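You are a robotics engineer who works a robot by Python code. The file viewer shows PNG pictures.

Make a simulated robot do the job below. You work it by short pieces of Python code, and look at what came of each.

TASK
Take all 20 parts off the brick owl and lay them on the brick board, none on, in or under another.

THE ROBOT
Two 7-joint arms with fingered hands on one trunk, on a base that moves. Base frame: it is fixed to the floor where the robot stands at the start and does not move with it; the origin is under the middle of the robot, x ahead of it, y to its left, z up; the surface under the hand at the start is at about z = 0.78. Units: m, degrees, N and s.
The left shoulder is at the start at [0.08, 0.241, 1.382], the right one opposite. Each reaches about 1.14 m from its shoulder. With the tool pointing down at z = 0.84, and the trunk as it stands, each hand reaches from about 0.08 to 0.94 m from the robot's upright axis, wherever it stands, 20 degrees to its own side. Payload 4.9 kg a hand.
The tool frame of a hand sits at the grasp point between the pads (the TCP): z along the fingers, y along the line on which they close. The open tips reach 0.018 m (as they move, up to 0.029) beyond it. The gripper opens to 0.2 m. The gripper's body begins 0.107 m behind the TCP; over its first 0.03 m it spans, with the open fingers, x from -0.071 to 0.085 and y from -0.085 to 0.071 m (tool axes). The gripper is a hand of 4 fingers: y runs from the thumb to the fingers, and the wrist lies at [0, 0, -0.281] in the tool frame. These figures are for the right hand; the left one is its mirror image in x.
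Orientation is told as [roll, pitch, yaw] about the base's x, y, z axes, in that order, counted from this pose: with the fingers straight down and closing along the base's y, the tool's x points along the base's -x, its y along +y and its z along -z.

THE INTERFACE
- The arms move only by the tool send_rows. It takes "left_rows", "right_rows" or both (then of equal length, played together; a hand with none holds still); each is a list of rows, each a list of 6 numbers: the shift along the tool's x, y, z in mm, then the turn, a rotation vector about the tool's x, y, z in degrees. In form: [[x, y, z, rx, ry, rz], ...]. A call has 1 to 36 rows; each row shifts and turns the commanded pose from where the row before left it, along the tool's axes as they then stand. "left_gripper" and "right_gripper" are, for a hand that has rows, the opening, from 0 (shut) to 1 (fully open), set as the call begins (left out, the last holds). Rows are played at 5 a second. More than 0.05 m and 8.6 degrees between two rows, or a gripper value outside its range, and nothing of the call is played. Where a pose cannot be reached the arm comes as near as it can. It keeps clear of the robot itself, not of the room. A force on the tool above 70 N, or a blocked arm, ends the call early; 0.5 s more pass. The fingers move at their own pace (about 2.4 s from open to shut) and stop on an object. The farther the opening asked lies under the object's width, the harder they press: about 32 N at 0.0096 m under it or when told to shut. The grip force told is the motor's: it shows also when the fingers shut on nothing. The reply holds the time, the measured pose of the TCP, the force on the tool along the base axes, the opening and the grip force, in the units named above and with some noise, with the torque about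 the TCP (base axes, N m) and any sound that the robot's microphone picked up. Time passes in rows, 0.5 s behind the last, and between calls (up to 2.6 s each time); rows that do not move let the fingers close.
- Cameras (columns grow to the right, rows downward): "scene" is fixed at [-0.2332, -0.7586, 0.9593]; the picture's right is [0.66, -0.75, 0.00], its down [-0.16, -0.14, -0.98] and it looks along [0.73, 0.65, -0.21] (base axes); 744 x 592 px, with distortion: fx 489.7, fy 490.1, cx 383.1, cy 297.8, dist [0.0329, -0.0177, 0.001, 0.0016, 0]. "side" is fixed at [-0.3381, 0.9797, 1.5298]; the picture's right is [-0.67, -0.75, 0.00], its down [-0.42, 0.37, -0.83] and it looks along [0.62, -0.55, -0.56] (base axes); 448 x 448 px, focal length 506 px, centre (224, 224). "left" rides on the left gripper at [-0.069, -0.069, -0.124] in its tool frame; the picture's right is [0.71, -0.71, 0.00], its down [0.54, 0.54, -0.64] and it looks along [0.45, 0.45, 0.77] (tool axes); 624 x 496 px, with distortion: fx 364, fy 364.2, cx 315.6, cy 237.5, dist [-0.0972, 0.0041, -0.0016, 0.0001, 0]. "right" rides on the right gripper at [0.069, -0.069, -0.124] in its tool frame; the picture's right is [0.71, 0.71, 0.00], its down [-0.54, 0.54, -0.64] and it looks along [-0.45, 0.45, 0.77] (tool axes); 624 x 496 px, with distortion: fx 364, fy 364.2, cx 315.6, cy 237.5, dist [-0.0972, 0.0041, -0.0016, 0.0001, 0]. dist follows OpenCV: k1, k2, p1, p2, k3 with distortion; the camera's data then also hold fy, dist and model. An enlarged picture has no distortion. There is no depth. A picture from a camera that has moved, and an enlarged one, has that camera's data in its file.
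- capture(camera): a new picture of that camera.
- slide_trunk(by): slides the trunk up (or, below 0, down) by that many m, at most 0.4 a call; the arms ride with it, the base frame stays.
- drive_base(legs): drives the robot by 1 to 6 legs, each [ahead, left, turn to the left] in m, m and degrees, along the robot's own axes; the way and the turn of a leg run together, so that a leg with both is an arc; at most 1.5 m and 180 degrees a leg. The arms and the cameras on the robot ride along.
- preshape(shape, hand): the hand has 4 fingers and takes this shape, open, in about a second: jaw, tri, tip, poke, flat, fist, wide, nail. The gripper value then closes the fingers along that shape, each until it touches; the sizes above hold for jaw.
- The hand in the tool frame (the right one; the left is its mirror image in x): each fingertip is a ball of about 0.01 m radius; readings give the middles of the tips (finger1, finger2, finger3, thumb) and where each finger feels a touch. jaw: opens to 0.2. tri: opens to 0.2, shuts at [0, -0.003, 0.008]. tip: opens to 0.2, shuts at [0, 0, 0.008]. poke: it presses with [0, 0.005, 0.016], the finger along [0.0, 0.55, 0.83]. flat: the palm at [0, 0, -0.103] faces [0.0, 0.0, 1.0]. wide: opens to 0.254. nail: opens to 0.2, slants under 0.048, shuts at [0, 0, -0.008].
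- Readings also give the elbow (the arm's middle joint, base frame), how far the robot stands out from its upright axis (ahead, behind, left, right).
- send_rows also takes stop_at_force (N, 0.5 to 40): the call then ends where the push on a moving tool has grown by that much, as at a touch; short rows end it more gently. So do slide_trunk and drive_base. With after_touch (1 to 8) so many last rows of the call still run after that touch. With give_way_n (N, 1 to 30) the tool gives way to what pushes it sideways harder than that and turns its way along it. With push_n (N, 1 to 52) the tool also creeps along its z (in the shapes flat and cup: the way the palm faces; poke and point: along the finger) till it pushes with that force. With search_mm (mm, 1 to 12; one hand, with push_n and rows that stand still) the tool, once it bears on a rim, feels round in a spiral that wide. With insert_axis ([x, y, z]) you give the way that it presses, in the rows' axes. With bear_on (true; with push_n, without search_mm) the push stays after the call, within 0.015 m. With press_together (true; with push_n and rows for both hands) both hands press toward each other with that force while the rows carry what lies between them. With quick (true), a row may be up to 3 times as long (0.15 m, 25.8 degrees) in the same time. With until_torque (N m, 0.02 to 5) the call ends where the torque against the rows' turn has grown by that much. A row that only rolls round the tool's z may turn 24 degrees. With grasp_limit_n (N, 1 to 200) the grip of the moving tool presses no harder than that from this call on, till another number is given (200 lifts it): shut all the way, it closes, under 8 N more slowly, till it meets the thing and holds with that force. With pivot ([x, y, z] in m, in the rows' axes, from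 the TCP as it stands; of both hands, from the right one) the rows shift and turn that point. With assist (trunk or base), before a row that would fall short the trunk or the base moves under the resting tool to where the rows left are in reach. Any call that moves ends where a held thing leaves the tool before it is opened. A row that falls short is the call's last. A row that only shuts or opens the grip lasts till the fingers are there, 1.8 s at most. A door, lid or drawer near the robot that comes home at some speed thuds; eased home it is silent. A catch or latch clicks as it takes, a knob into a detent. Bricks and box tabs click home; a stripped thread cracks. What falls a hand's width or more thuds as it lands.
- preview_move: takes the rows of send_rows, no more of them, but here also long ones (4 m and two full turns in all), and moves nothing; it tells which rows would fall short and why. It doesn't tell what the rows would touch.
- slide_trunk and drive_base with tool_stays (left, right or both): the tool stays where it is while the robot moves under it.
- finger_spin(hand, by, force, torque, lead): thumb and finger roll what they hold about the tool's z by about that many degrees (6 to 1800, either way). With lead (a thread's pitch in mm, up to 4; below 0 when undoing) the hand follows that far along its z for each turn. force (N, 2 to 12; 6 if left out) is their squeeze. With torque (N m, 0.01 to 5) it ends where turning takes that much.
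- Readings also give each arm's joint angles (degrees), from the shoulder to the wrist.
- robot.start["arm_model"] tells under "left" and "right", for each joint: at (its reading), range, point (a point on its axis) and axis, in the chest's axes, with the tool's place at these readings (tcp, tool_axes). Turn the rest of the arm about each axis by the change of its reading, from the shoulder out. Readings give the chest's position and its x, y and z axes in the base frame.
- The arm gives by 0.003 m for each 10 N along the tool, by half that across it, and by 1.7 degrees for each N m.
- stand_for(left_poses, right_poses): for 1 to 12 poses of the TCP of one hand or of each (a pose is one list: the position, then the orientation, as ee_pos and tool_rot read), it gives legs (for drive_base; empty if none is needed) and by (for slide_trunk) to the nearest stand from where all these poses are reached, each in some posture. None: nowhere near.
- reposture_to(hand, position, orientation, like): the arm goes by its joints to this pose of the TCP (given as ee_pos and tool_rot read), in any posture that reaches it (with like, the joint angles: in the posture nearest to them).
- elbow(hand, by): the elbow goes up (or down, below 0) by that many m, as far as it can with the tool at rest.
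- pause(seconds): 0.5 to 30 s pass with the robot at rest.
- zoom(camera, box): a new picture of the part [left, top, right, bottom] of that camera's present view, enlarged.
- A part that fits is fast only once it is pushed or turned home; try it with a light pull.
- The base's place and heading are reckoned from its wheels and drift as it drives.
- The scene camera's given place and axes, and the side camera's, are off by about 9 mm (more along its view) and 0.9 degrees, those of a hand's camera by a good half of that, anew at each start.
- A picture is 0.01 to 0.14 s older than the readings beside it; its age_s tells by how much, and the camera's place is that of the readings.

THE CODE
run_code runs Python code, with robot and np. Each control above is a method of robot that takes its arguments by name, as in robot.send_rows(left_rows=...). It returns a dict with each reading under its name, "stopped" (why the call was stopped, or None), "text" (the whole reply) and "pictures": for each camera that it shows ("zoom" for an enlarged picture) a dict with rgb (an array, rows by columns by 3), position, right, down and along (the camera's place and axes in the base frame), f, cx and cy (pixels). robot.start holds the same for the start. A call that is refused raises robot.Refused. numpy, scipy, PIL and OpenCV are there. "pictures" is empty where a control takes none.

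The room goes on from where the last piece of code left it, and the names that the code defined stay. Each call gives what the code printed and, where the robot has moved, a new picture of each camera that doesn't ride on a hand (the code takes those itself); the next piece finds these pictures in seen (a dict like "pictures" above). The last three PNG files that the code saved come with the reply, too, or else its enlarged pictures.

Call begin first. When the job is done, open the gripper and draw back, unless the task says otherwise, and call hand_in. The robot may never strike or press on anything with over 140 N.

Request:
begin()

```text
The code runs in /workdir/runs/start0.
time_s: 0.0
left_ee_pos: [0.4508, 0.589, 1.0883]
left_tool_rot: [0.0, 0.0, 0.0]
left_contact_force: [-1.0, -0.3, 0.1]
left_wrist_torque: [0.02, -0.01, 0.0]
left_grip_width: 0.2
left_grasp_force: 0.0
left_shape: jaw
left_fingertips: [[-0.11, 0.0002, 0.0081], [0.0006, 0.1099, 0.0071], [0.1101, 0.0001, 0.0084], [0.0004, -0.11, 0.0077]]
left_joint angles: [-12.2, 77.0, 82.7, 119.9, -81.9, -102.8, -15.9]
left_elbow: [0.5145, 0.188, 1.2874]
right_ee_pos: [0.739, -0.3931, 1.1738]
right_tool_rot: [0.0, 0.0, 0.0]
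right_contact_force: [0.6, 0.5, -0.4]
right_wrist_torque: [-0.01, 0.03, -0.02]
right_grip_width: 0.1997
right_grasp_force: 0.0
right_shape: jaw
right_fingertips: [[0.1083, -0.0006, 0.008], [-0.0004, 0.1093, 0.0079], [-0.1085, -0.0008, 0.0076], [0.0001, -0.1098, 0.0085]]
right_joint angles: [-28.6, 89.5, 79.7, 88.7, 91.0, 100.2, 30.1]
right_elbow: [0.4908, -0.0626, 1.3852]
trunk travel left (down, up): [-0.4, 0.44]
robot x, y, heading: [-0.0042, -0.0027, -0.1]
stands out: [0.859, 0.3, 0.71, 0.513]
chest position: [0.0066, 0.0002, 1.3827]
chest axes: [[1.0, 0.0, -0.0053], [0.0, 1.0, -0.0008], [0.0053, 0.0008, 1.0]]
at 0 s; pictures: scene, side
```

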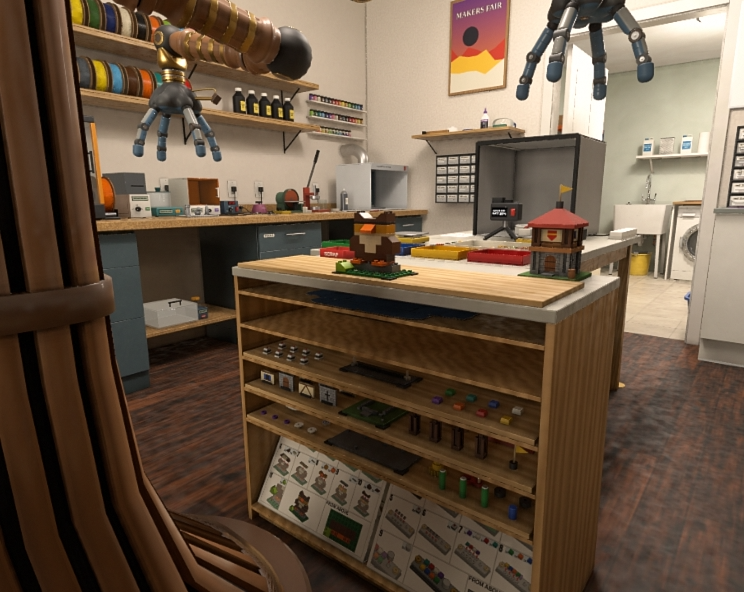

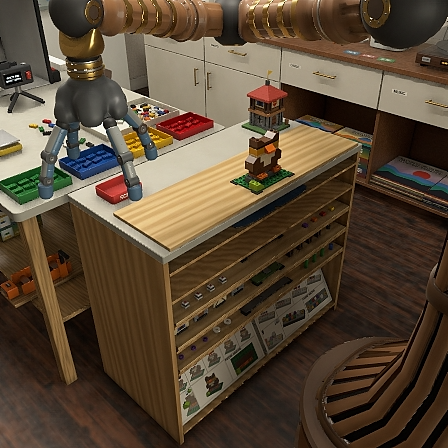

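```python
print(robot.start.keys())
print(robot.start.get('text'))
print(robot.start['arm_model'])
r=robot.zoom(camera='scene',box=[310,190,440,293])
r=robot.zoom(camera='side',box=[220,115,310,205])
print(r['text'])
```

```text
dict_keys(['stopped', 'text', 'time_s', 'left_ee_pos', 'left_tool_rot', 'left_contact_force', 'left_wrist_torque', 'left_grip_width', 'left_grasp_force', 'left_shape', 'left_fingertips', 'left_joint angles', 'left_elbow', 'right_ee_pos', 'right_tool_rot', 'right_contact_force', 'right_wrist_torque', 'right_grip_width', 'right_grasp_force', 'right_shape', 'right_fingertips', 'right_joint angles', 'right_elbow', 'trunk travel left (down, up)', 'robot x, y, heading', 'stands out', 'chest position', 'chest axes', 'pictures', 'arm_model'])
time_s: 0.0
left_ee_pos: [0.4508, 0.589, 1.0883]
left_tool_rot: [0.0, 0.0, 0.0]
left_contact_force: [-1.0, -0.3, 0.1]
left_wrist_torque: [0.02, -0.01, 0.0]
left_grip_width: 0.2
left_grasp_force: 0.0
left_shape: jaw
left_fingertips: [[-0.11, 0.0002, 0.0081], [0.0006, 0.1099, 0.0071], [0.1101, 0.0001, 0.0084], [0.0004, -0.11, 0.0077]]
left_joint angles: [-12.2, 77.0, 82.7, 119.9, -81.9, -102.8, -15.9]
left_elbow: [0.5145, 0.188, 1.2874]
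right_ee_pos: [0.739, -0.3931, 1.1738]
right_tool_rot: [0.0, 0.0, 0.0]
right_contact_force: [0.6, 0.5, -0.4]
right_wrist_torque: [-0.01, 0.03, -0.02]
right_grip_width: 0.1997
right_grasp_force: 0.0
right_shape: jaw
right_fingertips: [[0.1083, -0.0006, 0.008], [-0.0004, 0.1093, 0.0079], [-0.1085, -0.0008, 0.0076], [0.0001, -0.1098, 0.0085]]
right_joint angles: [-28.6, 89.5, 79.7, 88.7, 91.0, 100.2, 30.1]
right_elbow: [0.4908, -0.0626, 1.3852]
trunk travel left (down, up): [-0.4, 0.44]
robot x, y, heading: [-0.0042, -0.0027, -0.1]
stands out: [0.859, 0.3, 0.71, 0.513]
chest position: [0.0066, 0.0002, 1.3827]
chest axes: [[1.0, 0.0, -0.0053], [0.0, 1.0, -0.0008], [0.0053, 0.0008, 1.0]]
{'left': {'at': [-12.19, 77.01, 82.67, 119.86, -81.92, -102.76, -15.91], 'range': [[-107.0, 107.0], [-66.0, 124.0], [-147.0, 147.0], [2.0, 147.0], [-164.0, 164.0], [-115.0, 115.0], [-172.0, 172.0]], 'point': [[0.0721, 0.2398, 0.111], [0.0727, 0.2399, 0.0007], [0.2006, 0.2123, -0.0288], [0.509, 0.1878, -0.0924], [0.5125, 0.3242, -0.0688], [0.4369, 0.5874, -0.0073], [0.4376, 0.5874, -0.0773]], 'axis': [[-0.0053, -0.0008, 1.0], [-0.2111, -0.9775, -0.0019], [-0.9536, 0.2056, 0.2199], [0.1859, -0.1726, 0.9673], [0.2694, -0.9378, -0.2191], [0.9617, 0.274, 0.0094], [-0.0096, -0.0007, 1.0]], 'slides': [False, False, False, False, False, False, False], 'tcp': [0.4396, 0.5876, -0.288], 'tool_axes': [[-1.0, 0.0002, -0.0096], [0.0001, 1.0, 0.0007], [0.0096, 0.0007, -1.0]]}, 'right': {'at': [-28.62, 89.46, 79.73, 88.75, 91.03, 100.15, 30.07], 'range': [[-107.0, 107.0], [-66.0, 124.0], [-147.0, 147.0], [2.0, 147.0], [-164.0, 164.0], [-115.0, 115.0], [-172.0, 172.0]], 'point': [[0.0721, -0.2421, 0.1107], [0.0727, -0.242, 0.0003], [0.1905, -0.1778, -0.0003], [0.4848, -0.0635, 0.0058], [0.5856, -0.1555, 0.0292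], [0.7234, -0.3948, 0.0797], [0.7241, -0.3947, 0.0097]], 'axis': [[0.0053, 0.0008, -1.0], [0.479, -0.8778, 0.0018], [0.8778, 0.479, -0.0045], [0.0824, -0.1602, -0.9836], [0.491, -0.8524, 0.1799], [0.8656, 0.5006, 0.0093], [0.0099, 0.0014, -0.9999]], 'slides': [False, False, False, False, False, False, False], 'tcp': [0.7262, -0.3944, -0.201], 'tool_axes': [[-1.0, 0.0005, -0.0099], [0.0005, 1.0, 0.0014], [0.0099, 0.0014, -0.9999]]}}
4.98 times; it has an f, cx and cy of its own
at 0 s; pictures: 002_zoom.png, 003_zoom.png
```

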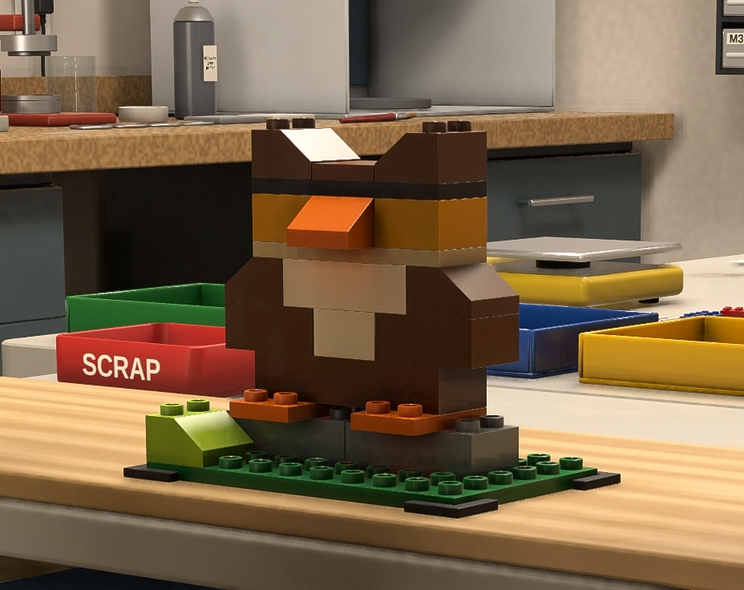

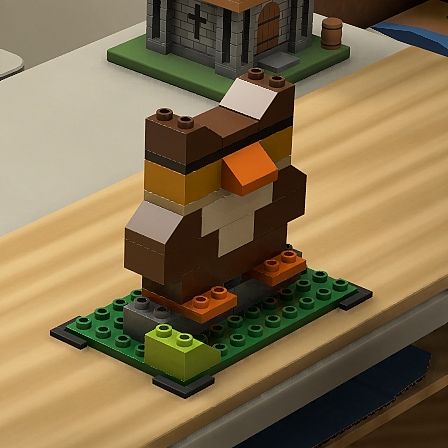

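```python
r=robot.zoom(camera='scene',box=[250,425,400,570])
r=robot.zoom(camera='scene',box=[220,170,640,340])
r=robot.zoom(camera='side',box=[60,60,380,280])
```

```text
at 0 s; pictures: 004_zoom.png, 005_zoom.png, 006_zoom.png
```

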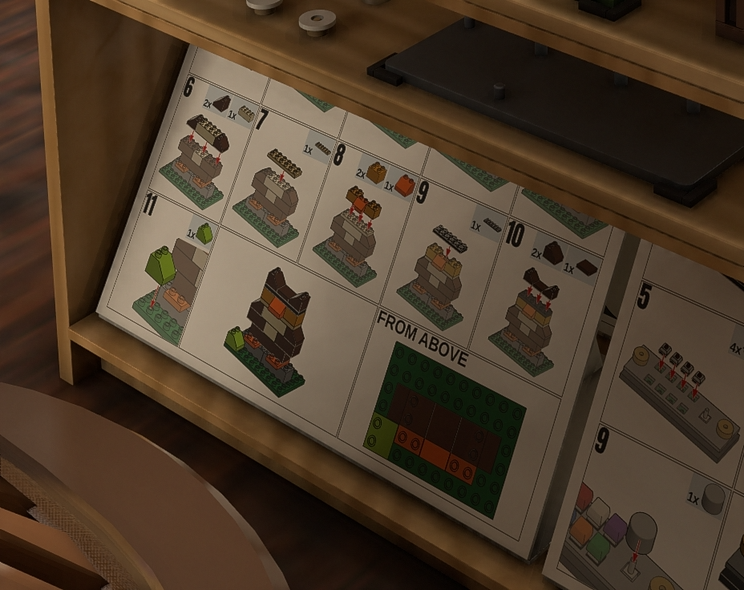

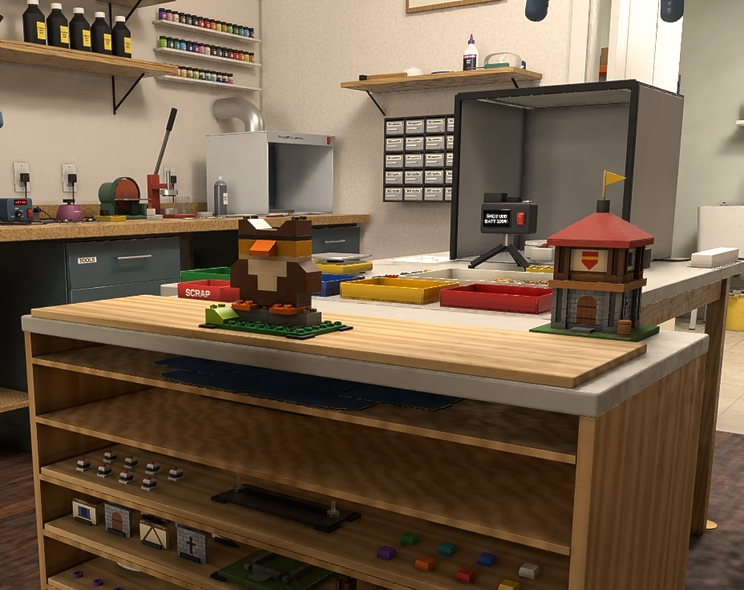

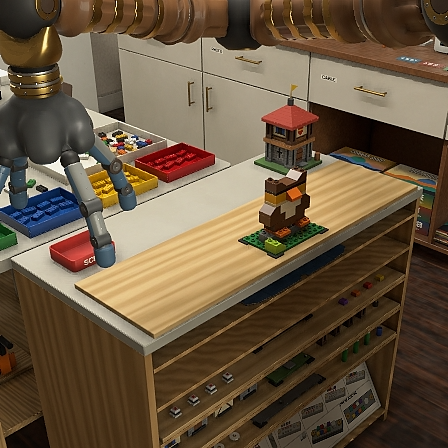

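```python
r=robot.zoom(camera='scene',box=[268,435,368,515])
import cv2
from PIL import Image
def save(p,name):
    Image.fromarray(p['rgb']).save(name)
for c in ['left','right']:
    r=robot.capture(camera=c)
    p=r['pictures'][c]
    print({k:v for k,v in p.items() if k!='rgb'})
    save(p,c+'.png')
save(robot.zoom(camera='scene',box=[268,435,368,515])['pictures']['zoom'],'z.png')
```

```text
{'position': array([0.5197, 0.5205, 1.2117]), 'right': array([-7.072e-01, -7.070e-01, -1.000e-04]), 'down': array([-0.5414,  0.5414,  0.6433]), 'along': array([-0.4547,  0.4549, -0.7656]), 'f': 364.0, 'cx': 315.6, 'cy': 237.5, 'fy': 364.2, 'dist': array([-0.0972,  0.0041, -0.0016,  0.0001,  0.    ]), 'model': 'radial', 'age_s': 0.039}
{'position': array([ 0.6693, -0.4603,  1.2979]), 'right': array([-7.067e-01,  7.075e-01, -6.000e-04]), 'down': array([0.5415, 0.5414, 0.6432]), 'along': array([ 0.4554,  0.4543, -0.7657]), 'f': 364.0, 'cx': 315.6, 'cy': 237.5, 'fy': 364.2, 'dist': array([-0.0972,  0.0041, -0.0016,  0.0001,  0.    ]), 'model': 'radial', 'age_s': 0.028}
at 0 s; pictures: left.png, right.png, z.png
```

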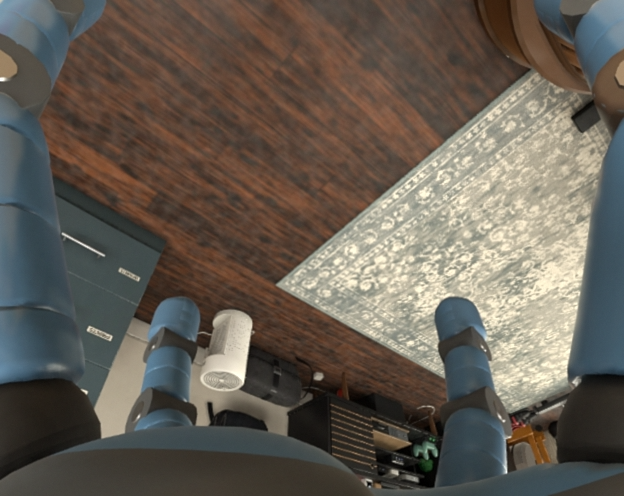

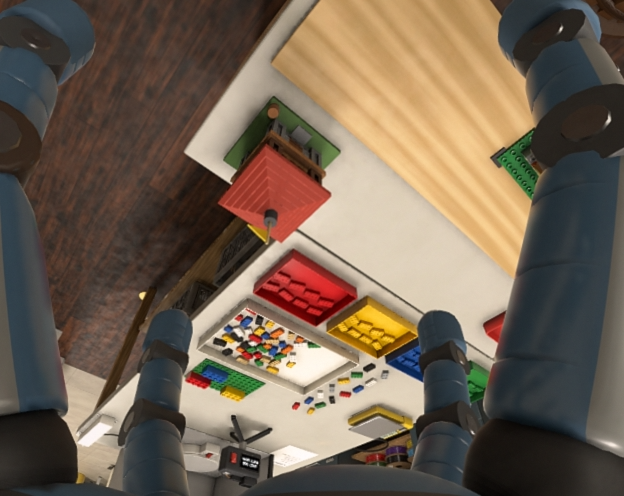

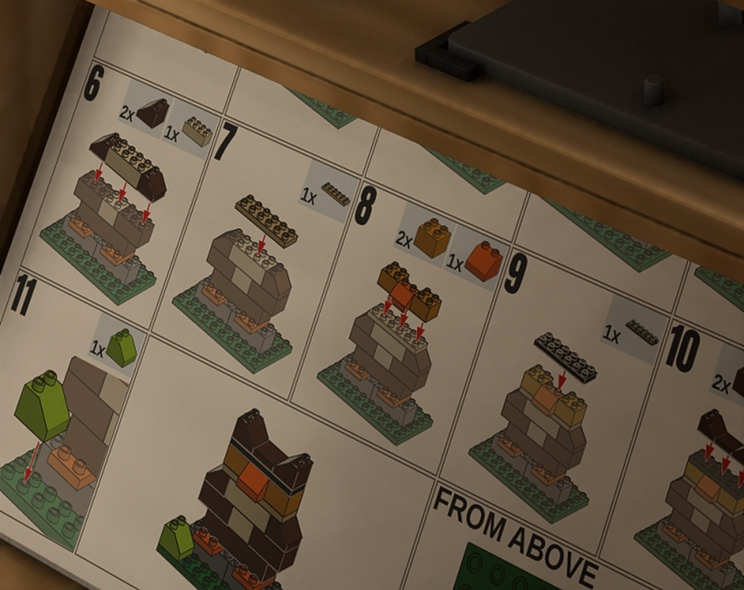

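```python
from scipy.spatial.transform import Rotation as Rot
R0=np.diag([-1.,1,-1])
def rpy2R(rpy): return Rot.from_euler('xyz',rpy,degrees=True).as_matrix()@R0
def R2rpy(R): return Rot.from_matrix(R@R0.T).as_euler('xyz',degrees=True)
def K(p): return np.array([[p['f'],0,p['cx']],[0,p.get('fy',p['f']),p['cy']],[0,0,1.]])
def D(p): return np.array(p['dist'],float) if p.get('dist') is not None else np.zeros(5)
def camR(p):
    M=np.array([p['right'],p['down'],p['along']],float)
    u,s,vt=np.linalg.svd(M); return u@vt
def ray(p,uv):
    xy=cv2.undistortPoints(np.array([[uv]],float),K(p),D(p))[0,0]
    d=camR(p).T@np.array([xy[0],xy[1],1.]); return np.array(p['position'],float),d/np.linalg.norm(d)
def proj(p,X):
    X=np.atleast_2d(np.array(X,float)); Xc=(X-p['position'])@camR(p).T
    return cv2.projectPoints(Xc,np.zeros(3),np.zeros(3),K(p),D(p))[0][:,0]
def onz(p,uv,z):
    o,d=ray(p,uv); return o+d*(z-o[2])/d[2]
def tri(*obs):
    A=np.zeros((3,3));b=np.zeros(3)
    rs=[ray(p,uv) for p,uv in obs]
    for o,d in rs:
        M=np.eye(3)-np.outer(d,d);A+=M;b+=M@o
    X=np.linalg.solve(A,b)
    return X,[float(np.linalg.norm(np.cross(X-o,d))) for o,d in rs]
np.set_printoptions(precision=4,suppress=True,linewidth=160)
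zs=robot.zoom(camera='scene',box=[310,190,440,293])['pictures']['zoom']
zd=robot.zoom(camera='side',box=[220,115,310,205])['pictures']['zoom']
print({k:v for k,v in zs.items() if k!='rgb'})
print('lime stud',tri((zs,(171,405)),(zd,(180,336))))
print('ear stud left front',tri((zs,(277,121)),(zd,(184,120))))
print('ear stud right front',tri((zs,(435,122)),(zd,(277,79))))
print('corner FL',tri((zs,(124,470)),(zd,(186,393))))
print('corner FR',tri((zs,(459,510)),(zd,(372,294))))
S=robot.start['pictures']['scene'];Dd=robot.start['pictures']['side']
print('board FL',tri((S,(238,264)),(Dd,(169,249))))
print('board FR',tri((S,(545,302)),(Dd,(355,143))))
print('board BL',tri((S,(301,255)),(Dd,(113,213))))
```

```text
{'position': array([-0.2332, -0.7586,  0.9593]), 'right': array([ 0.6629, -0.7487,  0.    ]), 'down': array([-0.1581, -0.1399, -0.9775]), 'along': array([ 0.7319,  0.6479, -0.2111]), 'f': 2804.3, 'cx': 418.3, 'cy': 617.0, 'age_s': 0.049}
lime stud (array([0.5474, 0.0632, 0.8075]), [0.004731308151731486, 0.004731308151731721])
ear stud left front (array([0.5804, 0.0337, 0.9217]), [0.005635039915811825, 0.00563503991581168])
ear stud right front (array([ 0.5839, -0.0464,  0.9227]), [0.005048058548620602, 0.005048058548620555])
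corner FL (array([0.5304, 0.0738, 0.7814]), [0.004333317616784009, 0.0043333176167841565])
corner FR (array([ 0.5394, -0.0965,  0.7825]), [0.002954543259832628, 0.0029545432598325305])
board FL (array([0.4986, 0.4133, 0.7712]), [0.004614059607281952, 0.00461405960728198])
board FR (array([ 0.5558, -0.4264,  0.779 ]), [0.002160485482395613, 0.0021604854823954506])
board BL (array([0.731 , 0.4311, 0.7728]), [0.004889931757489765, 0.004889931757489705])
at 0 s; pictures: 011_zoom.png, 012_zoom.png
```

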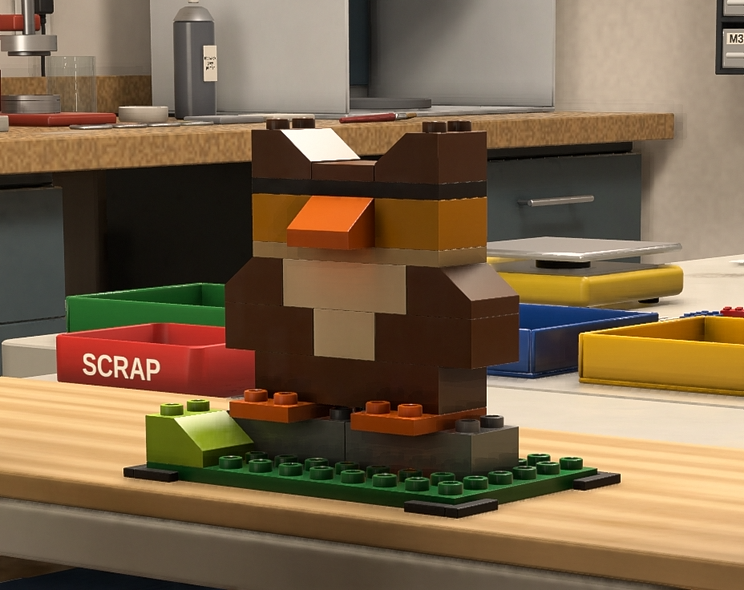

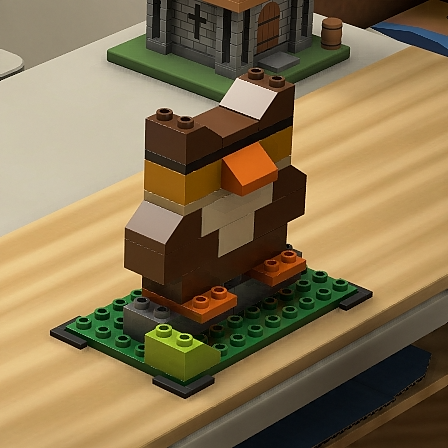

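```python
ST=dict(robot.start)
def upd(r):
    for k,v in r.items():
        if k not in('pictures',): ST[k]=v
    return r
def pose(h): return np.array(ST[h+'_ee_pos'],float),rpy2R(ST[h+'_tool_rot'])
def show(h,r=None):
    print(h,'t',ST['time_s'],'pos',ST[h+'_ee_pos'],'rot',ST[h+'_tool_rot'],'F',ST[h+'_contact_force'],'T',ST[h+'_wrist_torque'],'w',ST[h+'_grip_width'],'g',ST[h+'_grasp_force'],'stop',ST.get('stopped'))
def rows(h,rw,grip=None,**kw):
    a={h+'_rows':[list(map(float,x)) for x in rw]}
    if grip is not None: a[h+'_gripper']=float(grip)
    return upd(robot.send_rows(**a,**kw))
Z6=[0,0,0,0,0,0]
r=upd(robot.preshape(shape='tip',hand='right')); print(r['text'])
r=rows('right',[Z6],grip=0.22); print(r['text'])
r=upd(robot.preshape(shape='nail',hand='left'))
r=rows('left',[Z6],grip=0.22); print(r['text'])
r=rows('left',[Z6],grip=0.16); print(r['left_fingertips'],r['left_grip_width'])
for c in ['left','right']:
    save(robot.capture(camera=c)['pictures'][c],c+'.png')
```

```text
time_s: 0.9
left_ee_pos: [0.4505, 0.5886, 1.0882]
left_tool_rot: [-0.1, 0.0, 0.0]
left_contact_force: [-0.3, 0.2, 0.9]
left_wrist_torque: [0.01, -0.02, 0.0]
left_grip_width: 0.2
left_grasp_force: 0.0
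left_shape: jaw
left_fingertips: [[-0.11, 0.0002, 0.0081], [0.0006, 0.1099, 0.0071], [0.1101, 0.0001, 0.0084], [0.0004, -0.11, 0.0077]]
left_joint angles: [-12.2, 77.0, 82.7, 119.9, -82.0, -102.8, -15.9]
left_elbow: [0.5145, 0.188, 1.2874]
right_ee_pos: [0.7382, -0.391, 1.1744]
right_tool_rot: [-0.1, 0.1, 0.0]
right_contact_force: [0.0, -0.1, -0.6]
right_wrist_torque: [0.01, 0.0, 0.0]
right_grip_width: 0.1997
right_grasp_force: 0.0
right_shape: tip
right_fingertips: [[0.1406, 0.0002, -0.0079], [-0.0004, 0.1093, 0.0079], [-0.1404, 0.0, -0.008], [0.0001, -0.1098, 0.0085]]
right_joint angles: [-28.7, 89.4, 79.7, 88.7, 91.0, 100.2, 30.1]
right_elbow: [0.4908, -0.0626, 1.3852]
trunk travel left (down, up): [-0.4, 0.44]
robot x, y, heading: [-0.0042, -0.0027, -0.1]
stands out: [0.892, 0.3, 0.71, 0.514]
chest position: [0.0066, 0.0003, 1.3827]
chest axes: [[1.0, 0.0, -0.0053], [0.0, 1.0, -0.0008], [0.0053, 0.0008, 1.0]]
time_s: 4.8
left_ee_pos: [0.4505, 0.5885, 1.0882]
left_tool_rot: [-0.1, 0.0, 0.0]
left_contact_force: [1.1, 0.1, 0.2]
left_mean force: [0.0, -0.02, 0.0]
left_wrist_torque: [0.0, -0.01, 0.0]
left_grip_width: 0.2
left_grasp_force: 0.0
left_shape: jaw
left_fingertips: [[-0.11, 0.0002, 0.0081], [0.0006, 0.1099, 0.0071], [0.1101, 0.0001, 0.0084], [0.0004, -0.11, 0.0077]]
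left_joint angles: [-12.2, 77.0, 82.7, 119.9, -82.0, -102.8, -15.9]
left_elbow: [0.5145, 0.188, 1.2874]
right_ee_pos: [0.7382, -0.3938, 1.1738]
right_tool_rot: [-0.1, 0.1, 0.0]
right_contact_force: [-0.5, -0.4, -0.1]
right_mean force: [-0.04, 0.0, 0.0]
right_wrist_torque: [-0.02, 0.0, -0.03]
right_grip_width: 0.0434
right_grasp_force: 0.0
right_shape: tip
right_fingertips: [[0.1461, 0.0004, -0.0128], [0.0004, 0.0308, 0.0082], [-0.1456, 0.0008, -0.0129], [0.0001, -0.0313, 0.0079]]
right_joint angles: [-28.6, 89.5, 79.7, 88.9, 90.9, 100.2, 29.9]
right_elbow: [0.4908, -0.0626, 1.3852]
right joints allow a turn about the tool's z of: [140.0, -200.0]
trunk travel left (down, up): [-0.4, 0.44]
robot x, y, heading: [-0.0042, -0.0027, -0.1]
stands out: [0.897, 0.3, 0.71, 0.486]
chest position: [0.0066, 0.0002, 1.3827]
chest axes: [[1.0, 0.0, -0.0053], [0.0, 1.0, -0.0008], [0.0053, 0.0008, 1.0]]
time_s: 9.9
left_ee_pos: [0.451, 0.5882, 1.0883]
left_tool_rot: [-0.1, 0.0, 0.0]
left_contact_force: [0.3, -0.5, -0.2]
left_mean force: [-0.06, -0.03, 0.07]
left_wrist_torque: [0.03, 0.01, -0.02]
left_grip_width: 0.0444
left_grasp_force: 0.1
left_shape: nail
left_fingertips: [[-0.14, -0.0005, -0.0083], [-0.0004, 0.0321, -0.0081], [0.1399, -0.0003, -0.008], [-0.0004, -0.032, -0.0085]]
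left_joint angles: [-12.3, 77.0, 82.6, 120.0, -82.1, -102.9, -16.0]
left_elbow: [0.5164, 0.1888, 1.2882]
right_ee_pos: [0.7381, -0.3942, 1.1742]
right_tool_rot: [-0.1, 0.1, 0.0]
right_contact_force: [0.1, 0.3, 0.1]
right_mean force: [-0.08, 0.15, 0.07]
right_wrist_torque: [0.03, 0.0, 0.01]
right_grip_width: 0.0434
right_grasp_force: 0.0
right_shape: tip
right_fingertips: [[0.1461, 0.0004, -0.0128], [0.0004, 0.0308, 0.0082], [-0.1456, 0.0008, -0.0129], [0.0001, -0.0313, 0.0079]]
right_joint angles: [-28.6, 89.5, 79.7, 88.9, 90.9, 100.2, 29.9]
right_elbow: [0.4902, -0.0652, 1.3861]
left joints allow a turn about the tool's z of: [160.0, -180.0]
trunk travel left (down, up): [-0.4, 0.44]
robot x, y, heading: [-0.0042, -0.0027, -0.1]
stands out: [0.897, 0.3, 0.684, 0.487]
chest position: [0.0066, 0.0001, 1.3827]
chest axes: [[1.0, 0.0, -0.0053], [0.0, 1.0, -0.0008], [0.0053, 0.0008, 1.0]]
[[-0.1438, -0.0008, -0.0112], [-0.0001, 0.0262, -0.0079], [0.1444, 0.0007, -0.011], [0.0002, -0.0261, -0.0083]] 0.0324
at 11 s; pictures: scene, side, left.png, right.png
```

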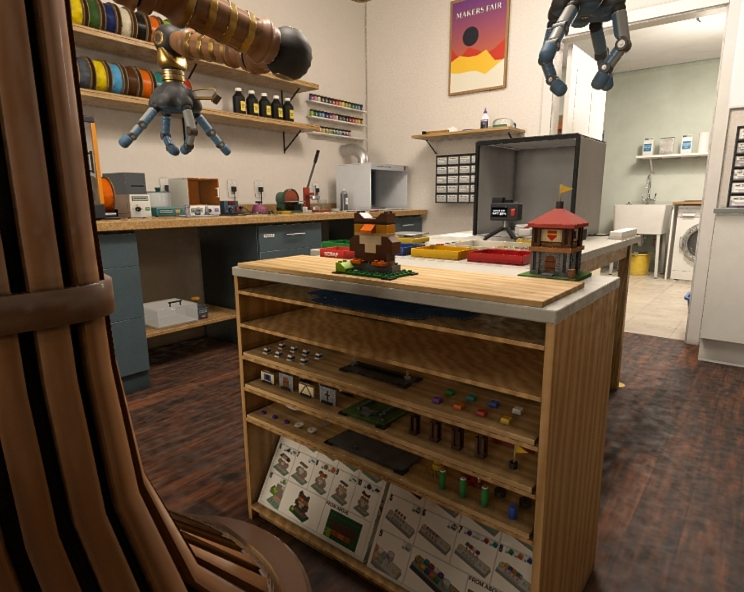

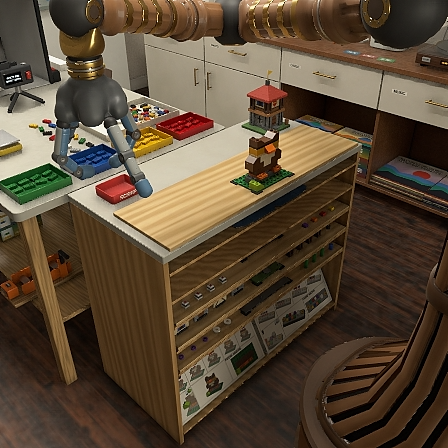

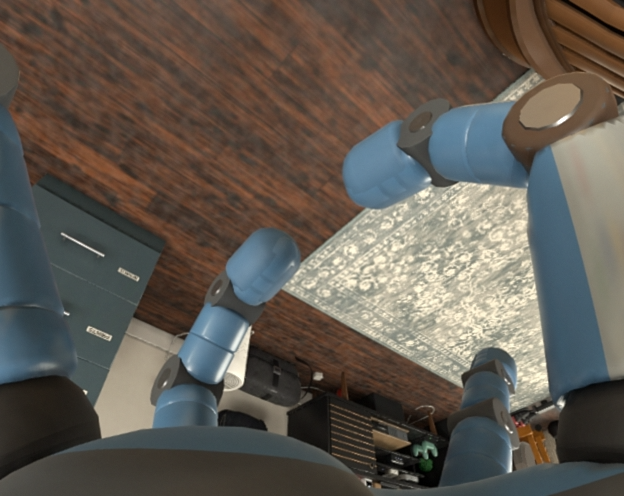

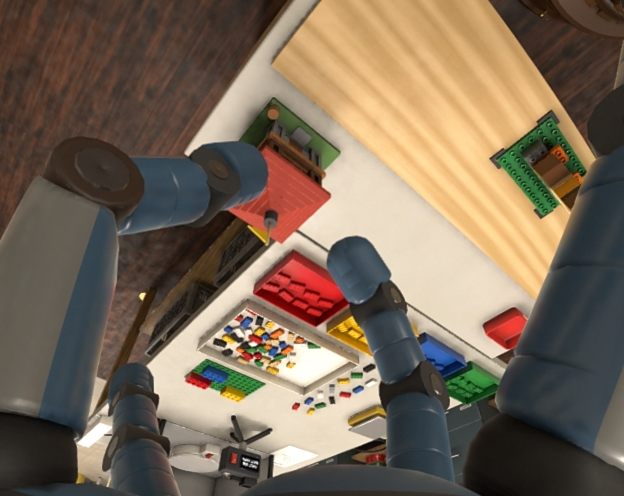

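```python
r=robot.zoom(camera='scene',box=[110,70,240,173])
r=robot.zoom(camera='scene',box=[520,0,650,103])
r=robot.zoom(camera='side',box=[40,80,170,210])
```

```text
at 11 s; pictures: 021_zoom.png, 022_zoom.png, 023_zoom.png
```

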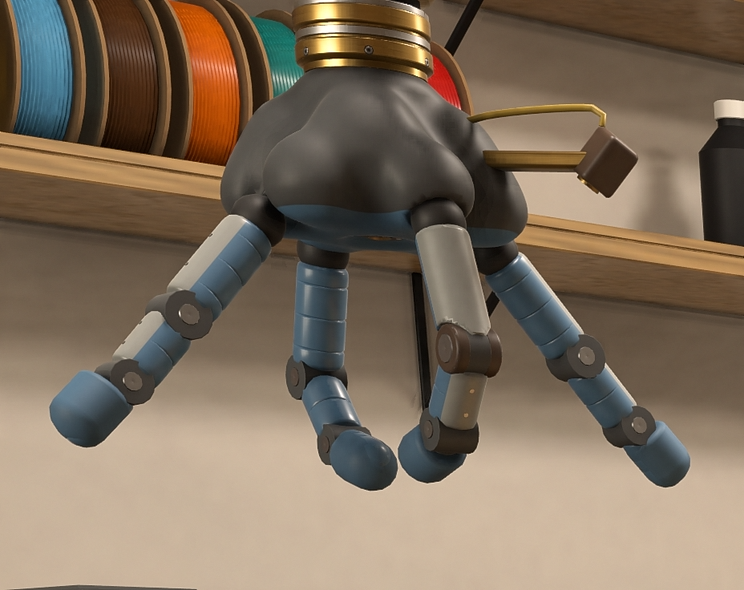

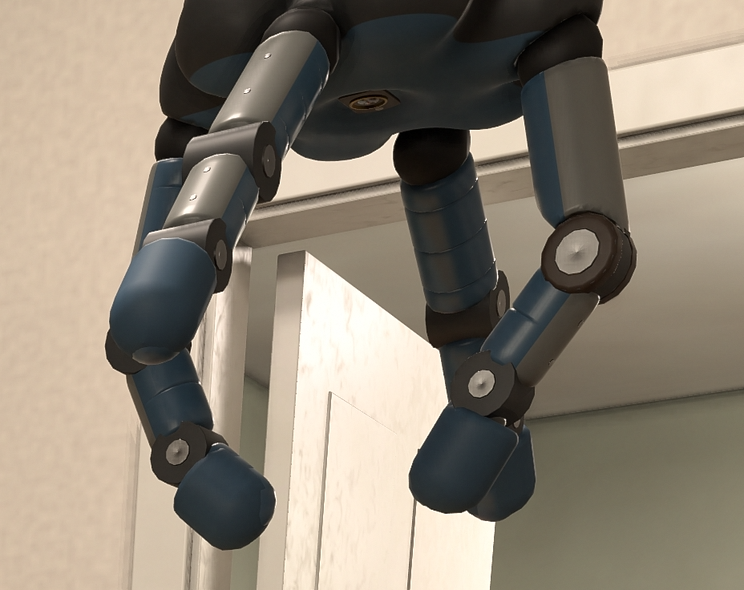

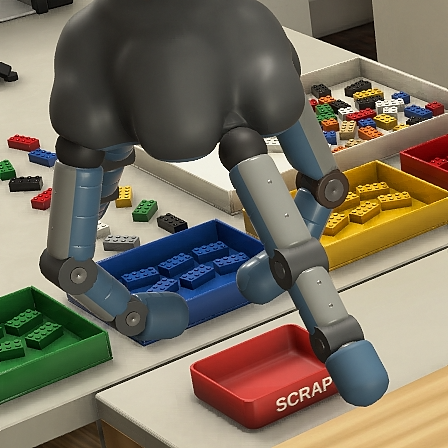

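```python
def mkrows(p0,Ra,p1,Rb,step=0.04,ang=7.,nmin=1,ease=True):
    p0=np.array(p0,float);p1=np.array(p1,float)
    rv=Rot.from_matrix(Ra.T@Rb).as_rotvec()
    n=max(nmin,int(np.ceil(np.linalg.norm(p1-p0)/step)),int(np.ceil(np.degrees(np.linalg.norm(rv))/ang)))
    s=list(np.linspace(0,1,n+1))
    if ease and n>=3:
        d=1/n; s=[0,d/3]+list(np.linspace(d,1-d,n-1))+[1-d/3,1]
    out=[]
    for a,b in zip(s[:-1],s[1:]):
        Rk=Ra@Rot.from_rotvec(rv*a).as_matrix()
        out.append(list(Rk.T@((p1-p0)*(b-a))*1000)+list(np.degrees(rv*(b-a))))
    return out
def move(h,p,R=None,grip=None,step=0.04,ang=7.,settle=1,**kw):
    p0,Ra=pose(h)
    if R is None: R=Ra
    elif np.array(R).shape==(3,): R=rpy2R(R)
    rw=mkrows(p0,Ra,p,R,step,ang)+[Z6]*settle
    while rw:
        r=rows(h,rw[:36],grip=grip,**kw); rw=rw[36:]
        if r['stopped']: print('STOPPED',r['stopped']); break
    return r
def prev(h,p,R):
    p0,Ra=pose(h)
    if np.array(R).shape==(3,): R=rpy2R(R)
    rw=mkrows(p0,Ra,p,R,0.1,15,ease=False)
    return robot.preview_move(**{h+'_rows':[list(map(float,x)) for x in rw]})['text']
print(prev('right',[0.60,-0.1,1.10],[0,0,-86]))
print(prev('right',[0.60,-0.1,1.10],[0,0,94]))
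r=move('right',[0.56,-0.10,1.10],[0,0,0],grip=0.6); print(r['text'])
P1=robot.capture(camera='right')['pictures']['right']; save(P1,'right.png')
```

```text
every row is in reach
right fingertips at the last pose, as now bent (base frame): [[0.589, 0.047, 1.114], [0.63, -0.097, 1.093], [0.609, -0.245, 1.113], [0.567, -0.101, 1.092]]
every row is in reach
right fingertips at the last pose, as now bent (base frame): [[0.609, -0.245, 1.113], [0.568, -0.101, 1.092], [0.589, 0.047, 1.114], [0.631, -0.097, 1.092]]
time_s: 14.7
left_ee_pos: [0.4496, 0.5882, 1.0892]
left_tool_rot: [-0.1, 0.0, 0.0]
left_contact_force: [-0.2, 0.1, 0.0]
left_wrist_torque: [-0.03, 0.01, -0.02]
left_grip_width: 0.0323
left_grasp_force: 0.0
left_shape: nail
left_fingertips: [[-0.1438, -0.0008, -0.0112], [-0.0001, 0.0262, -0.0079], [0.1444, 0.0007, -0.011], [0.0002, -0.0261, -0.0083]]
left_joint angles: [-12.5, 77.1, 82.6, 120.0, -82.2, -102.7, -15.8]
left_elbow: [0.5152, 0.1887, 1.29]
right_ee_pos: [0.5607, -0.1002, 1.1014]
right_tool_rot: [-0.1, 0.1, 0.0]
right_contact_force: [0.3, 0.1, 0.1]
right_wrist_torque: [0.0, 0.02, -0.01]
right_grip_width: 0.1193
right_grasp_force: 0.0
right_shape: tip
right_fingertips: [[0.1461, 0.0004, -0.0128], [0.0002, 0.0694, 0.0074], [-0.1456, 0.0008, -0.0129], [-0.0005, -0.0704, 0.0072]]
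right_joint angles: [-72.8, 100.9, 97.0, 121.3, 84.3, 78.4, 42.8]
right_elbow: [0.2496, 0.1677, 1.4634]
right joints allow a turn about the tool's z of: [10.0, -120.0]
trunk travel left (down, up): [-0.4, 0.44]
robot x, y, heading: [-0.0042, -0.0027, -0.1]
stands out: [0.72, 0.3, 0.68, 0.336]
chest position: [0.0051, 0.0025, 1.3824]
chest axes: [[1.0, 0.0, -0.0042], [0.0, 1.0, -0.0021], [0.0042, 0.0021, 1.0]]
at 15 s; pictures: scene, side, right.png
```

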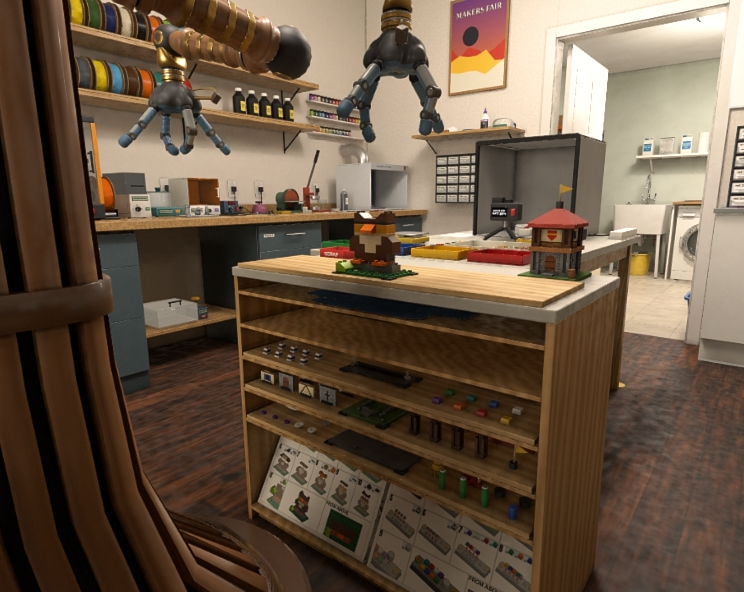

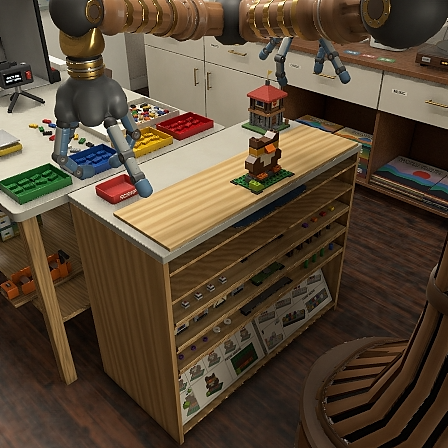

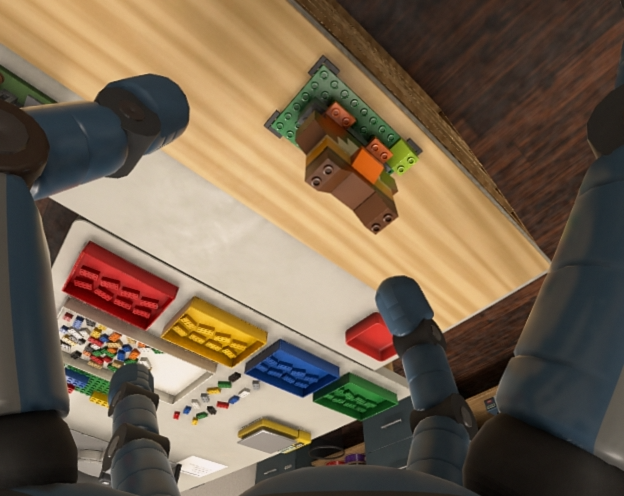

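```python
from scipy.optimize import least_squares
AM=robot.start['arm_model']
def fk(h,q,pts=False,chest=None):
    m=AM[h]; R=np.eye(3); t=np.zeros(3); P=[]
    for i in range(7):
        a=np.array(m['axis'][i]);a/=np.linalg.norm(a);p=np.array(m['point'][i])
        P.append(R@p+t)
        Ri=Rot.from_rotvec(a*np.radians(q[i]-m['at'][i])).as_matrix()
        t=R@(p-Ri@p)+t; R=R@Ri
    tcp=R@np.array(m['tcp'])+t; Rt=R@np.array(m['tool_axes']).T
    C=np.array(ST['chest axes']).T; c=np.array(ST['chest position']) if chest is None else np.array(chest)
    if pts: return C@tcp+c,C@Rt,[C@x+c for x in P]
    return C@tcp+c,C@Rt
print(fk('right',ST['right_joint angles']))
def ik(h,p,R,q0,w=1e-4,chest=None):
    lo=np.array(AM[h]['range'])[:,0];hi=np.array(AM[h]['range'])[:,1]
    def f(q):
        a,B=fk(h,q,chest=chest); u,s,vt=np.linalg.svd(B)
        return np.r_[(a-p)*10,Rot.from_matrix((u@vt)@R.T).as_rotvec(),w*(q-q0)]
    s=least_squares(f,np.clip(q0,lo+1,hi-1),bounds=(lo,hi))
    return s.x,np.linalg.norm(s.fun[:6])
rng=np.random.default_rng(0)
for h,p,yw in(('right',[0.59,-0.02,0.95],-86),('right',[0.59,-0.02,0.95],94),('left',[0.59,0.1,0.95],94)):
    print(h,yw)
    lo=np.array(AM[h]['range'])[:,0];hi=np.array(AM[h]['range'])[:,1]
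    res=[]
    for k in range(25):
        q,e=ik(h,np.array(p),rpy2R([0,0,yw]),rng.uniform(lo*0.7+hi*0.3,lo*0.3+hi*0.7)+rng.normal(0,30,7))
        if e<2e-3:
            el=fk(h,q,True)[2][3]; res.append((el[1],q.round(0),el.round(2),np.min(np.r_[q-lo,hi-q]).round(0)))
    for x in sorted(res,key=lambda x:x[0]): print(x[1:])
```

```text
(array([ 0.5535, -0.1009,  1.1035]), array([[-1.0001,  0.001 ,  0.003 ],
       [ 0.001 ,  1.    , -0.0003],
       [-0.003 , -0.0003, -1.    ]]))
right -86
(array([  30.,   59.,  -85.,  107.,   61., -103.,   68.]), array([ 0.43, -0.4 ,  1.15]), np.float64(12.0))
(array([  26.,   46.,  -72.,  107.,   49., -115.,   60.]), array([ 0.39, -0.35,  1.08]), np.float64(0.0))
(array([  26.,   46.,  -72.,  107.,   49., -115.,   60.]), array([ 0.39, -0.35,  1.08]), np.float64(0.0))
(array([  26.,   46.,  -72.,  107.,   49., -115.,   60.]), array([ 0.39, -0.35,  1.08]), np.float64(0.0))
(array([  26.,   46.,  -72.,  107.,   49., -115.,   60.]), array([ 0.39, -0.35,  1.08]), np.float64(0.0))
(array([  26.,   46.,  -72.,  107.,   49., -115.,   60.]), array([ 0.39, -0.35,  1.08]), np.float64(0.0))
(array([  26.,   46.,  -72.,  107.,   49., -115.,   60.]), array([ 0.39, -0.35,  1.08]), np.float64(0.0))
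(array([  26.,   46.,  -72.,  107.,   49., -115.,   60.]), array([ 0.39, -0.35,  1.08]), np.float64(0.0))
(array([  26.,   46.,  -72.,  107.,   49., -115.,   60.]), array([ 0.39, -0.35,  1.08]), np.float64(0.0))
(array([   3.,  119., -147.,  107.,  -63.,   32., -111.]), array([ 0.49, -0.24,  1.57]), np.float64(0.0))
(array([ -73.,   46.,   72.,  107.,  -49., -115.,  -21.]), array([0.21, 0.06, 1.08]), np.float64(0.0))
(array([ -73.,   46.,   72.,  107.,  -49., -115.,  -21.]), array([0.21, 0.06, 1.08]), np.float64(0.0))
(array([ -73.,   46.,   72.,  107.,  -49., -115.,  -21.]), array([0.21, 0.06, 1.08]), np.float64(0.0))
(array([ -73.,   46.,   72.,  107.,  -49., -115.,  -21.]), array([0.21, 0.06, 1.08]), np.float64(0.0))
(array([ -73.,   46.,   72.,  107.,  -49., -115.,  -21.]), array([0.21, 0.06, 1.08]), np.float64(0.0))
(array([103., -66., -89., 107., -67., -96., -33.]), array([0.21, 0.15, 1.2 ]), np.float64(0.0))
(array([-71.,  93., 113., 107.,  94.,  67., 140.]), array([0.26, 0.17, 1.39]), np.float64(31.0))
(array([-76.,  78., 100., 107., -76., -84., -38.]), array([0.23, 0.17, 1.28]), np.float64(31.0))
(array([-72.,  90., 110., 107., -84., -71., -40.]), array([0.25, 0.18, 1.37]), np.float64(34.0))
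right 94
(array([  29.,   77.,  -99.,  107., -105.,   85.,   76.]), array([ 0.48, -0.42,  1.28]), np.float64(30.0))
(array([  30.,   71.,  -95.,  107., -109.,   91.,   74.]), array([ 0.46, -0.42,  1.23]), np.float64(24.0))
(array([  29.,   80., -102.,  107., -103.,   82.,   76.]), array([ 0.48, -0.42,  1.3 ]), np.float64(33.0))
(array([  28.,   83., -104.,  107., -101.,   79.,   77.]), array([ 0.49, -0.41,  1.32]), np.float64(36.0))
(array([  30.,   59.,  -85.,  107.,   61., -103., -112.]), array([ 0.43, -0.4 ,  1.16]), np.float64(12.0))
(array([  30.,   56.,  -82.,  107.,   59., -106., -113.]), array([ 0.42, -0.39,  1.14]), np.float64(9.0))
(array([  23.,   97., -116.,  107.,  -91.,   63.,   79.]), array([ 0.5 , -0.38,  1.42]), np.float64(27.0))
(array([  26.,   46.,  -72.,  107., -131.,  115.,   60.]), array([ 0.39, -0.35,  1.08]), np.float64(0.0))
(array([   3.,  119., -147.,  107.,  -63.,   32.,   69.]), array([ 0.49, -0.24,  1.57]), np.float64(0.0))
(array([-49., 119., 147., 107.,  63.,  33., -31.]), array([0.36, 0.05, 1.57]), np.float64(0.0))
(array([-49., 119., 147., 107.,  63.,  33., -31.]), array([0.36, 0.05, 1.57]), np.float64(0.0))
(array([ -73.,   46.,   72.,  107.,  -49., -115.,  159.]), array([0.21, 0.06, 1.08]), np.float64(0.0))
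(array([ -73.,   46.,   72.,  107.,  -49., -115.,  159.]), array([0.21, 0.06, 1.08]), np.float64(0.0))
(array([ -73.,   46.,   72.,  107.,  -49., -115.,  159.]), array([0.21, 0.06, 1.08]), np.float64(0.0))
(array([ -73.,   46.,   72.,  107.,  -49., -115.,  159.]), array([0.21, 0.06, 1.08]), np.float64(0.0))
(array([ -75.,   53.,   80.,  107.,  -56., -108.,  153.]), array([0.21, 0.1 , 1.12]), np.float64(7.0))
(array([-76.,  59.,  85., 107., 119., 103., -30.]), array([0.21, 0.12, 1.16]), np.float64(12.0))
(array([-64., 106., 125., 107.,  83.,  52., -40.]), array([0.3 , 0.14, 1.48]), np.float64(18.0))
(array([-77.,  64.,  89., 107., -65., -98., 147.]), array([0.21, 0.14, 1.19]), np.float64(17.0))
(array([103., -66., -89., 107., 113.,  96., -33.]), array([0.21, 0.15, 1.2 ]), np.float64(0.0))
(array([103., -66., -89., 107., 113.,  96., -33.]), array([0.21, 0.15, 1.2 ]), np.float64(0.0))
(array([-68., 100., 119., 107.,  88.,  59., -40.]), array([0.28, 0.16, 1.44]), np.float64(24.0))
(array([-77.,  70.,  94., 107., 110.,  93., -35.]), array([0.22, 0.16, 1.23]), np.float64(22.0))
(array([-76.,  77., 100., 107., -75., -85., 143.]), array([0.23, 0.17, 1.28]), np.float64(29.0))
left 94
(array([-68.,  85., 107., 112., 100.,  76., -41.]), array([ 0.28, -0.16,  1.34]), np.float64(35.0))
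(array([-65.,  93., 113., 112.,  96.,  68., -43.]), array([ 0.3 , -0.15,  1.39]), np.float64(31.0))
(array([-71.,  72.,  97., 112., 109.,  90., -38.]), array([ 0.26, -0.15,  1.24]), np.float64(25.0))
(array([-64.,  97., 116., 112.,  93.,  63., -43.]), array([ 0.31, -0.14,  1.42]), np.float64(27.0))
(array([-71.,  70.,  95., 112., 111.,  93., -37.]), array([ 0.25, -0.14,  1.22]), np.float64(22.0))
(array([-69.,  46.,  76., 112., 130., 115., -24.]), array([ 0.23, -0.05,  1.08]), np.float64(0.0))
(array([-69.,  46.,  76., 112., 130., 115., -24.]), array([ 0.23, -0.05,  1.08]), np.float64(0.0))
(array([ -69.,   46.,   76.,  112.,  -50., -115.,  156.]), array([ 0.23, -0.05,  1.08]), np.float64(0.0))
(array([ -69.,   46.,   76.,  112.,  -50., -115.,  156.]), array([ 0.23, -0.05,  1.08]), np.float64(0.0))
(array([ -69.,   46.,   76.,  112.,  -50., -115.,  156.]), array([ 0.23, -0.05,  1.08]), np.float64(0.0))
(array([  38.,   46.,  -76.,  112.,   50., -115., -117.]), array([0.36, 0.41, 1.08]), np.float64(0.0))
(array([  38.,   46.,  -76.,  112.,   50., -115., -117.]), array([0.36, 0.41, 1.08]), np.float64(0.0))
(array([  38.,   46.,  -76.,  112., -130.,  115.,   63.]), array([0.36, 0.41, 1.08]), np.float64(0.0))
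(array([  38.,   46.,  -76.,  112., -130.,  115.,   63.]), array([0.36, 0.41, 1.08]), np.float64(0.0))
(array([  38.,   46.,  -76.,  112., -130.,  115.,   63.]), array([0.36, 0.41, 1.08]), np.float64(0.0))
(array([  28.,  105., -125.,  112.,  -87.,   53.,   82.]), array([0.48, 0.41, 1.48]), np.float64(19.0))
(array([  32.,   98., -117.,  112.,  -93.,   63.,   82.]), array([0.47, 0.45, 1.42]), np.float64(26.0))
(array([  40.,   58.,  -86.,  112.,   61., -105., -110.]), array([0.39, 0.46, 1.15]), np.float64(10.0))
(array([  40.,   68.,  -94.,  112.,   68.,  -95., -105.]), array([0.42, 0.48, 1.21]), np.float64(20.0))
(array([  40.,   74.,  -98.,  112.,   72.,  -89., -103.]), array([0.43, 0.48, 1.25]), np.float64(26.0))
at 15 s; pictures: none, as the robot has not moved
```

```python
r=upd(robot.slide_trunk(by=0.15)); show('left');show('right')
pl=np.array([0.52,0.50,1.24]); 
q,e=ik('left',pl,rpy2R([0,0,94]),np.array([70,80,-100,112,75,-85,-70.])); print(q,e,fk('left',q,True)[2][3])
try:
    r=upd(robot.reposture_to(hand='left',position=list(pl),orientation=[0,0,94],like=list(map(float,q)))); print(r['text'])
except robot.Refused as ex: print('refused',ex)
```

```text
left t 17.1 pos [0.4506, 0.5889, 1.2385] rot [-0.1, 0.0, 0.0] F [-0.2, -0.2, -0.3] T [-0.03, -0.02, -0.04] w 0.0323 g 0.1 stop None
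right t 17.1 pos [0.5606, -0.0991, 1.2513] rot [-0.1, 0.1, 0.0] F [0.0, -0.3, -0.6] T [-0.01, 0.02, 0.03] w 0.1193 g 0.1 stop None
[  86.2852   88.0592  -90.3847  118.7456   88.078   -90.674  -143.5346] 5.6021154954847264e-05 [0.1496 0.6866 1.5171]
refused it found no way there; nothing moved
at 17 s; pictures: scene, side
```

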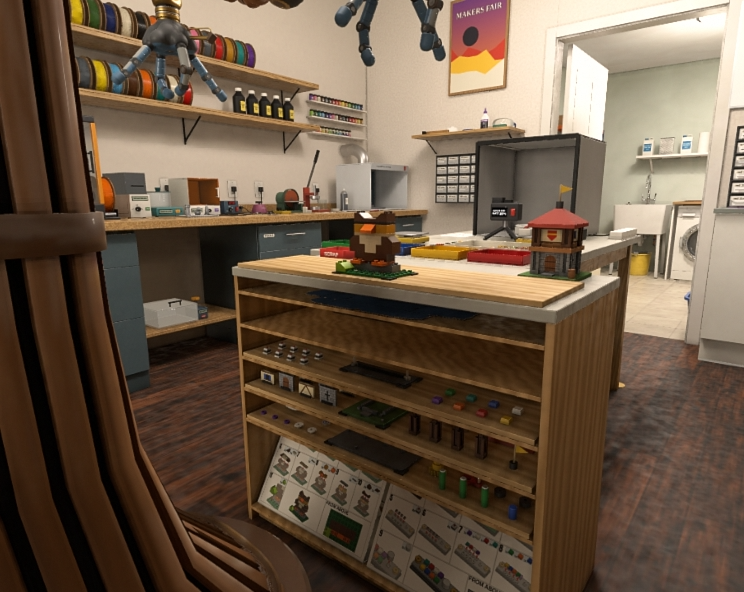

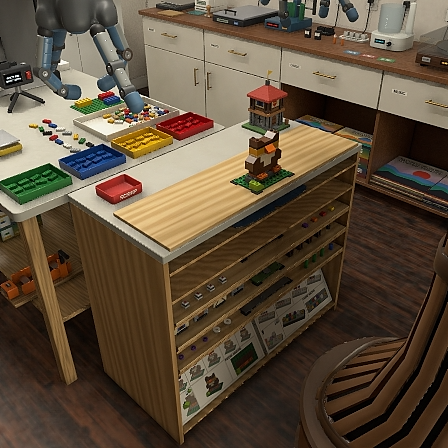

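```python
def pathdev(h,qa,qb):
    pa=fk(h,qa)[0];pb=fk(h,qb)[0];m=0;low=9;el=9
    for s in np.linspace(0,1,21):
        p,R,P=fk(h,qa+(qb-qa)*s,True); d=pb-pa
        t=np.clip((p-pa)@d/max(d@d,1e-9),0,1); m=max(m,np.linalg.norm(p-pa-t*d)); low=min(low,p[2]); el=min(el,P[3][2])
    return round(m,3),round(low-min(pa[2],pb[2]),3),round(el,3)
def ikfix(h,p,R,q0,j,val):
    lo=np.array(AM[h]['range'])[:,0];hi=np.array(AM[h]['range'])[:,1]
    def f(q):
        a,B=fk(h,q); u,s,vt=np.linalg.svd(B)
        return np.r_[(a-p)*10,Rot.from_matrix((u@vt)@R.T).as_rotvec(),0.02*(q[j]-val)]
    s=least_squares(f,np.clip(q0,lo+1,hi-1),bounds=(lo,hi)); return s.x,np.linalg.norm(s.fun)
q=np.array(ST['left_joint angles'])
pL=np.array([0.88,0.5,1.33])
seq=[]
for j3,pit in[(70,-30),(50,-60),(25,-70),(0,-70),(-25,-70),(-50,-60),(-70,-30),(-90,0)]:
    R=rpy2R([0,pit,0]); wr=np.array([0.6,0.48,1.50]); p=wr+R[:,2]*0.281
    q2,e=ikfix('left',p,R,q,2,j3); print(j3,pit,p,q2.round(0),round(e,4),fk('left',q2,True)[2][3],pathdev('left',q,q2)); q=q2
    seq.append((p,[0,pit,0],q2))
```

```text
70 -30 [0.7405 0.48   1.2566] [ -23.   62.   70.  108.  -37. -105.   26.] 0.0 [0.4649 0.1235 1.3363] (np.float64(0.041), np.float64(0.0), np.float64(1.336))
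50 -60 [0.8434 0.48   1.3595] [-12.  47.  50. 108.   2. -92.  48.] 0.0 [0.4246 0.2001 1.249 ] (np.float64(0.024), np.float64(0.0), np.float64(1.249))
25 -70 [0.8641 0.48   1.4039] [  5.  38.  25. 108.  18. -81.  63.] 0.0 [0.3819 0.2877 1.2042] (np.float64(0.012), np.float64(0.0), np.float64(1.204))
0 -70 [0.8641 0.48   1.4039] [ 24.  35.   0. 108.  24. -76.  75.] 0.0 [0.3465 0.3641 1.1929] (np.float64(0.01), np.float64(0.0), np.float64(1.193))
-25 -70 [0.8641 0.48   1.4039] [ 44.  38. -25. 108.  29. -71.  87.] 0.0 [0.3123 0.441  1.2039] (np.float64(0.01), np.float64(0.0), np.float64(1.193))
-50 -60 [0.8434 0.48   1.3595] [ 61.  47. -50. 108.  35. -72. 101.] 0.0 [0.2743 0.5308 1.2484] (np.float64(0.006), np.float64(0.0), np.float64(1.204))
-70 -30 [0.7405 0.48   1.2566] [ 72.  62. -70. 108.  54. -88. 113.] 0.0 [0.2429 0.6119 1.3353] (np.float64(0.015), np.float64(0.0), np.float64(1.248))
-90 0 [0.6   0.48  1.219] [ 76.  85. -90. 108.  85. -92. 122.] 0.0 [0.2288 0.6647 1.4908] (np.float64(0.015), np.float64(0.0), np.float64(1.335))
at 17 s; pictures: none, as the robot has not moved
```

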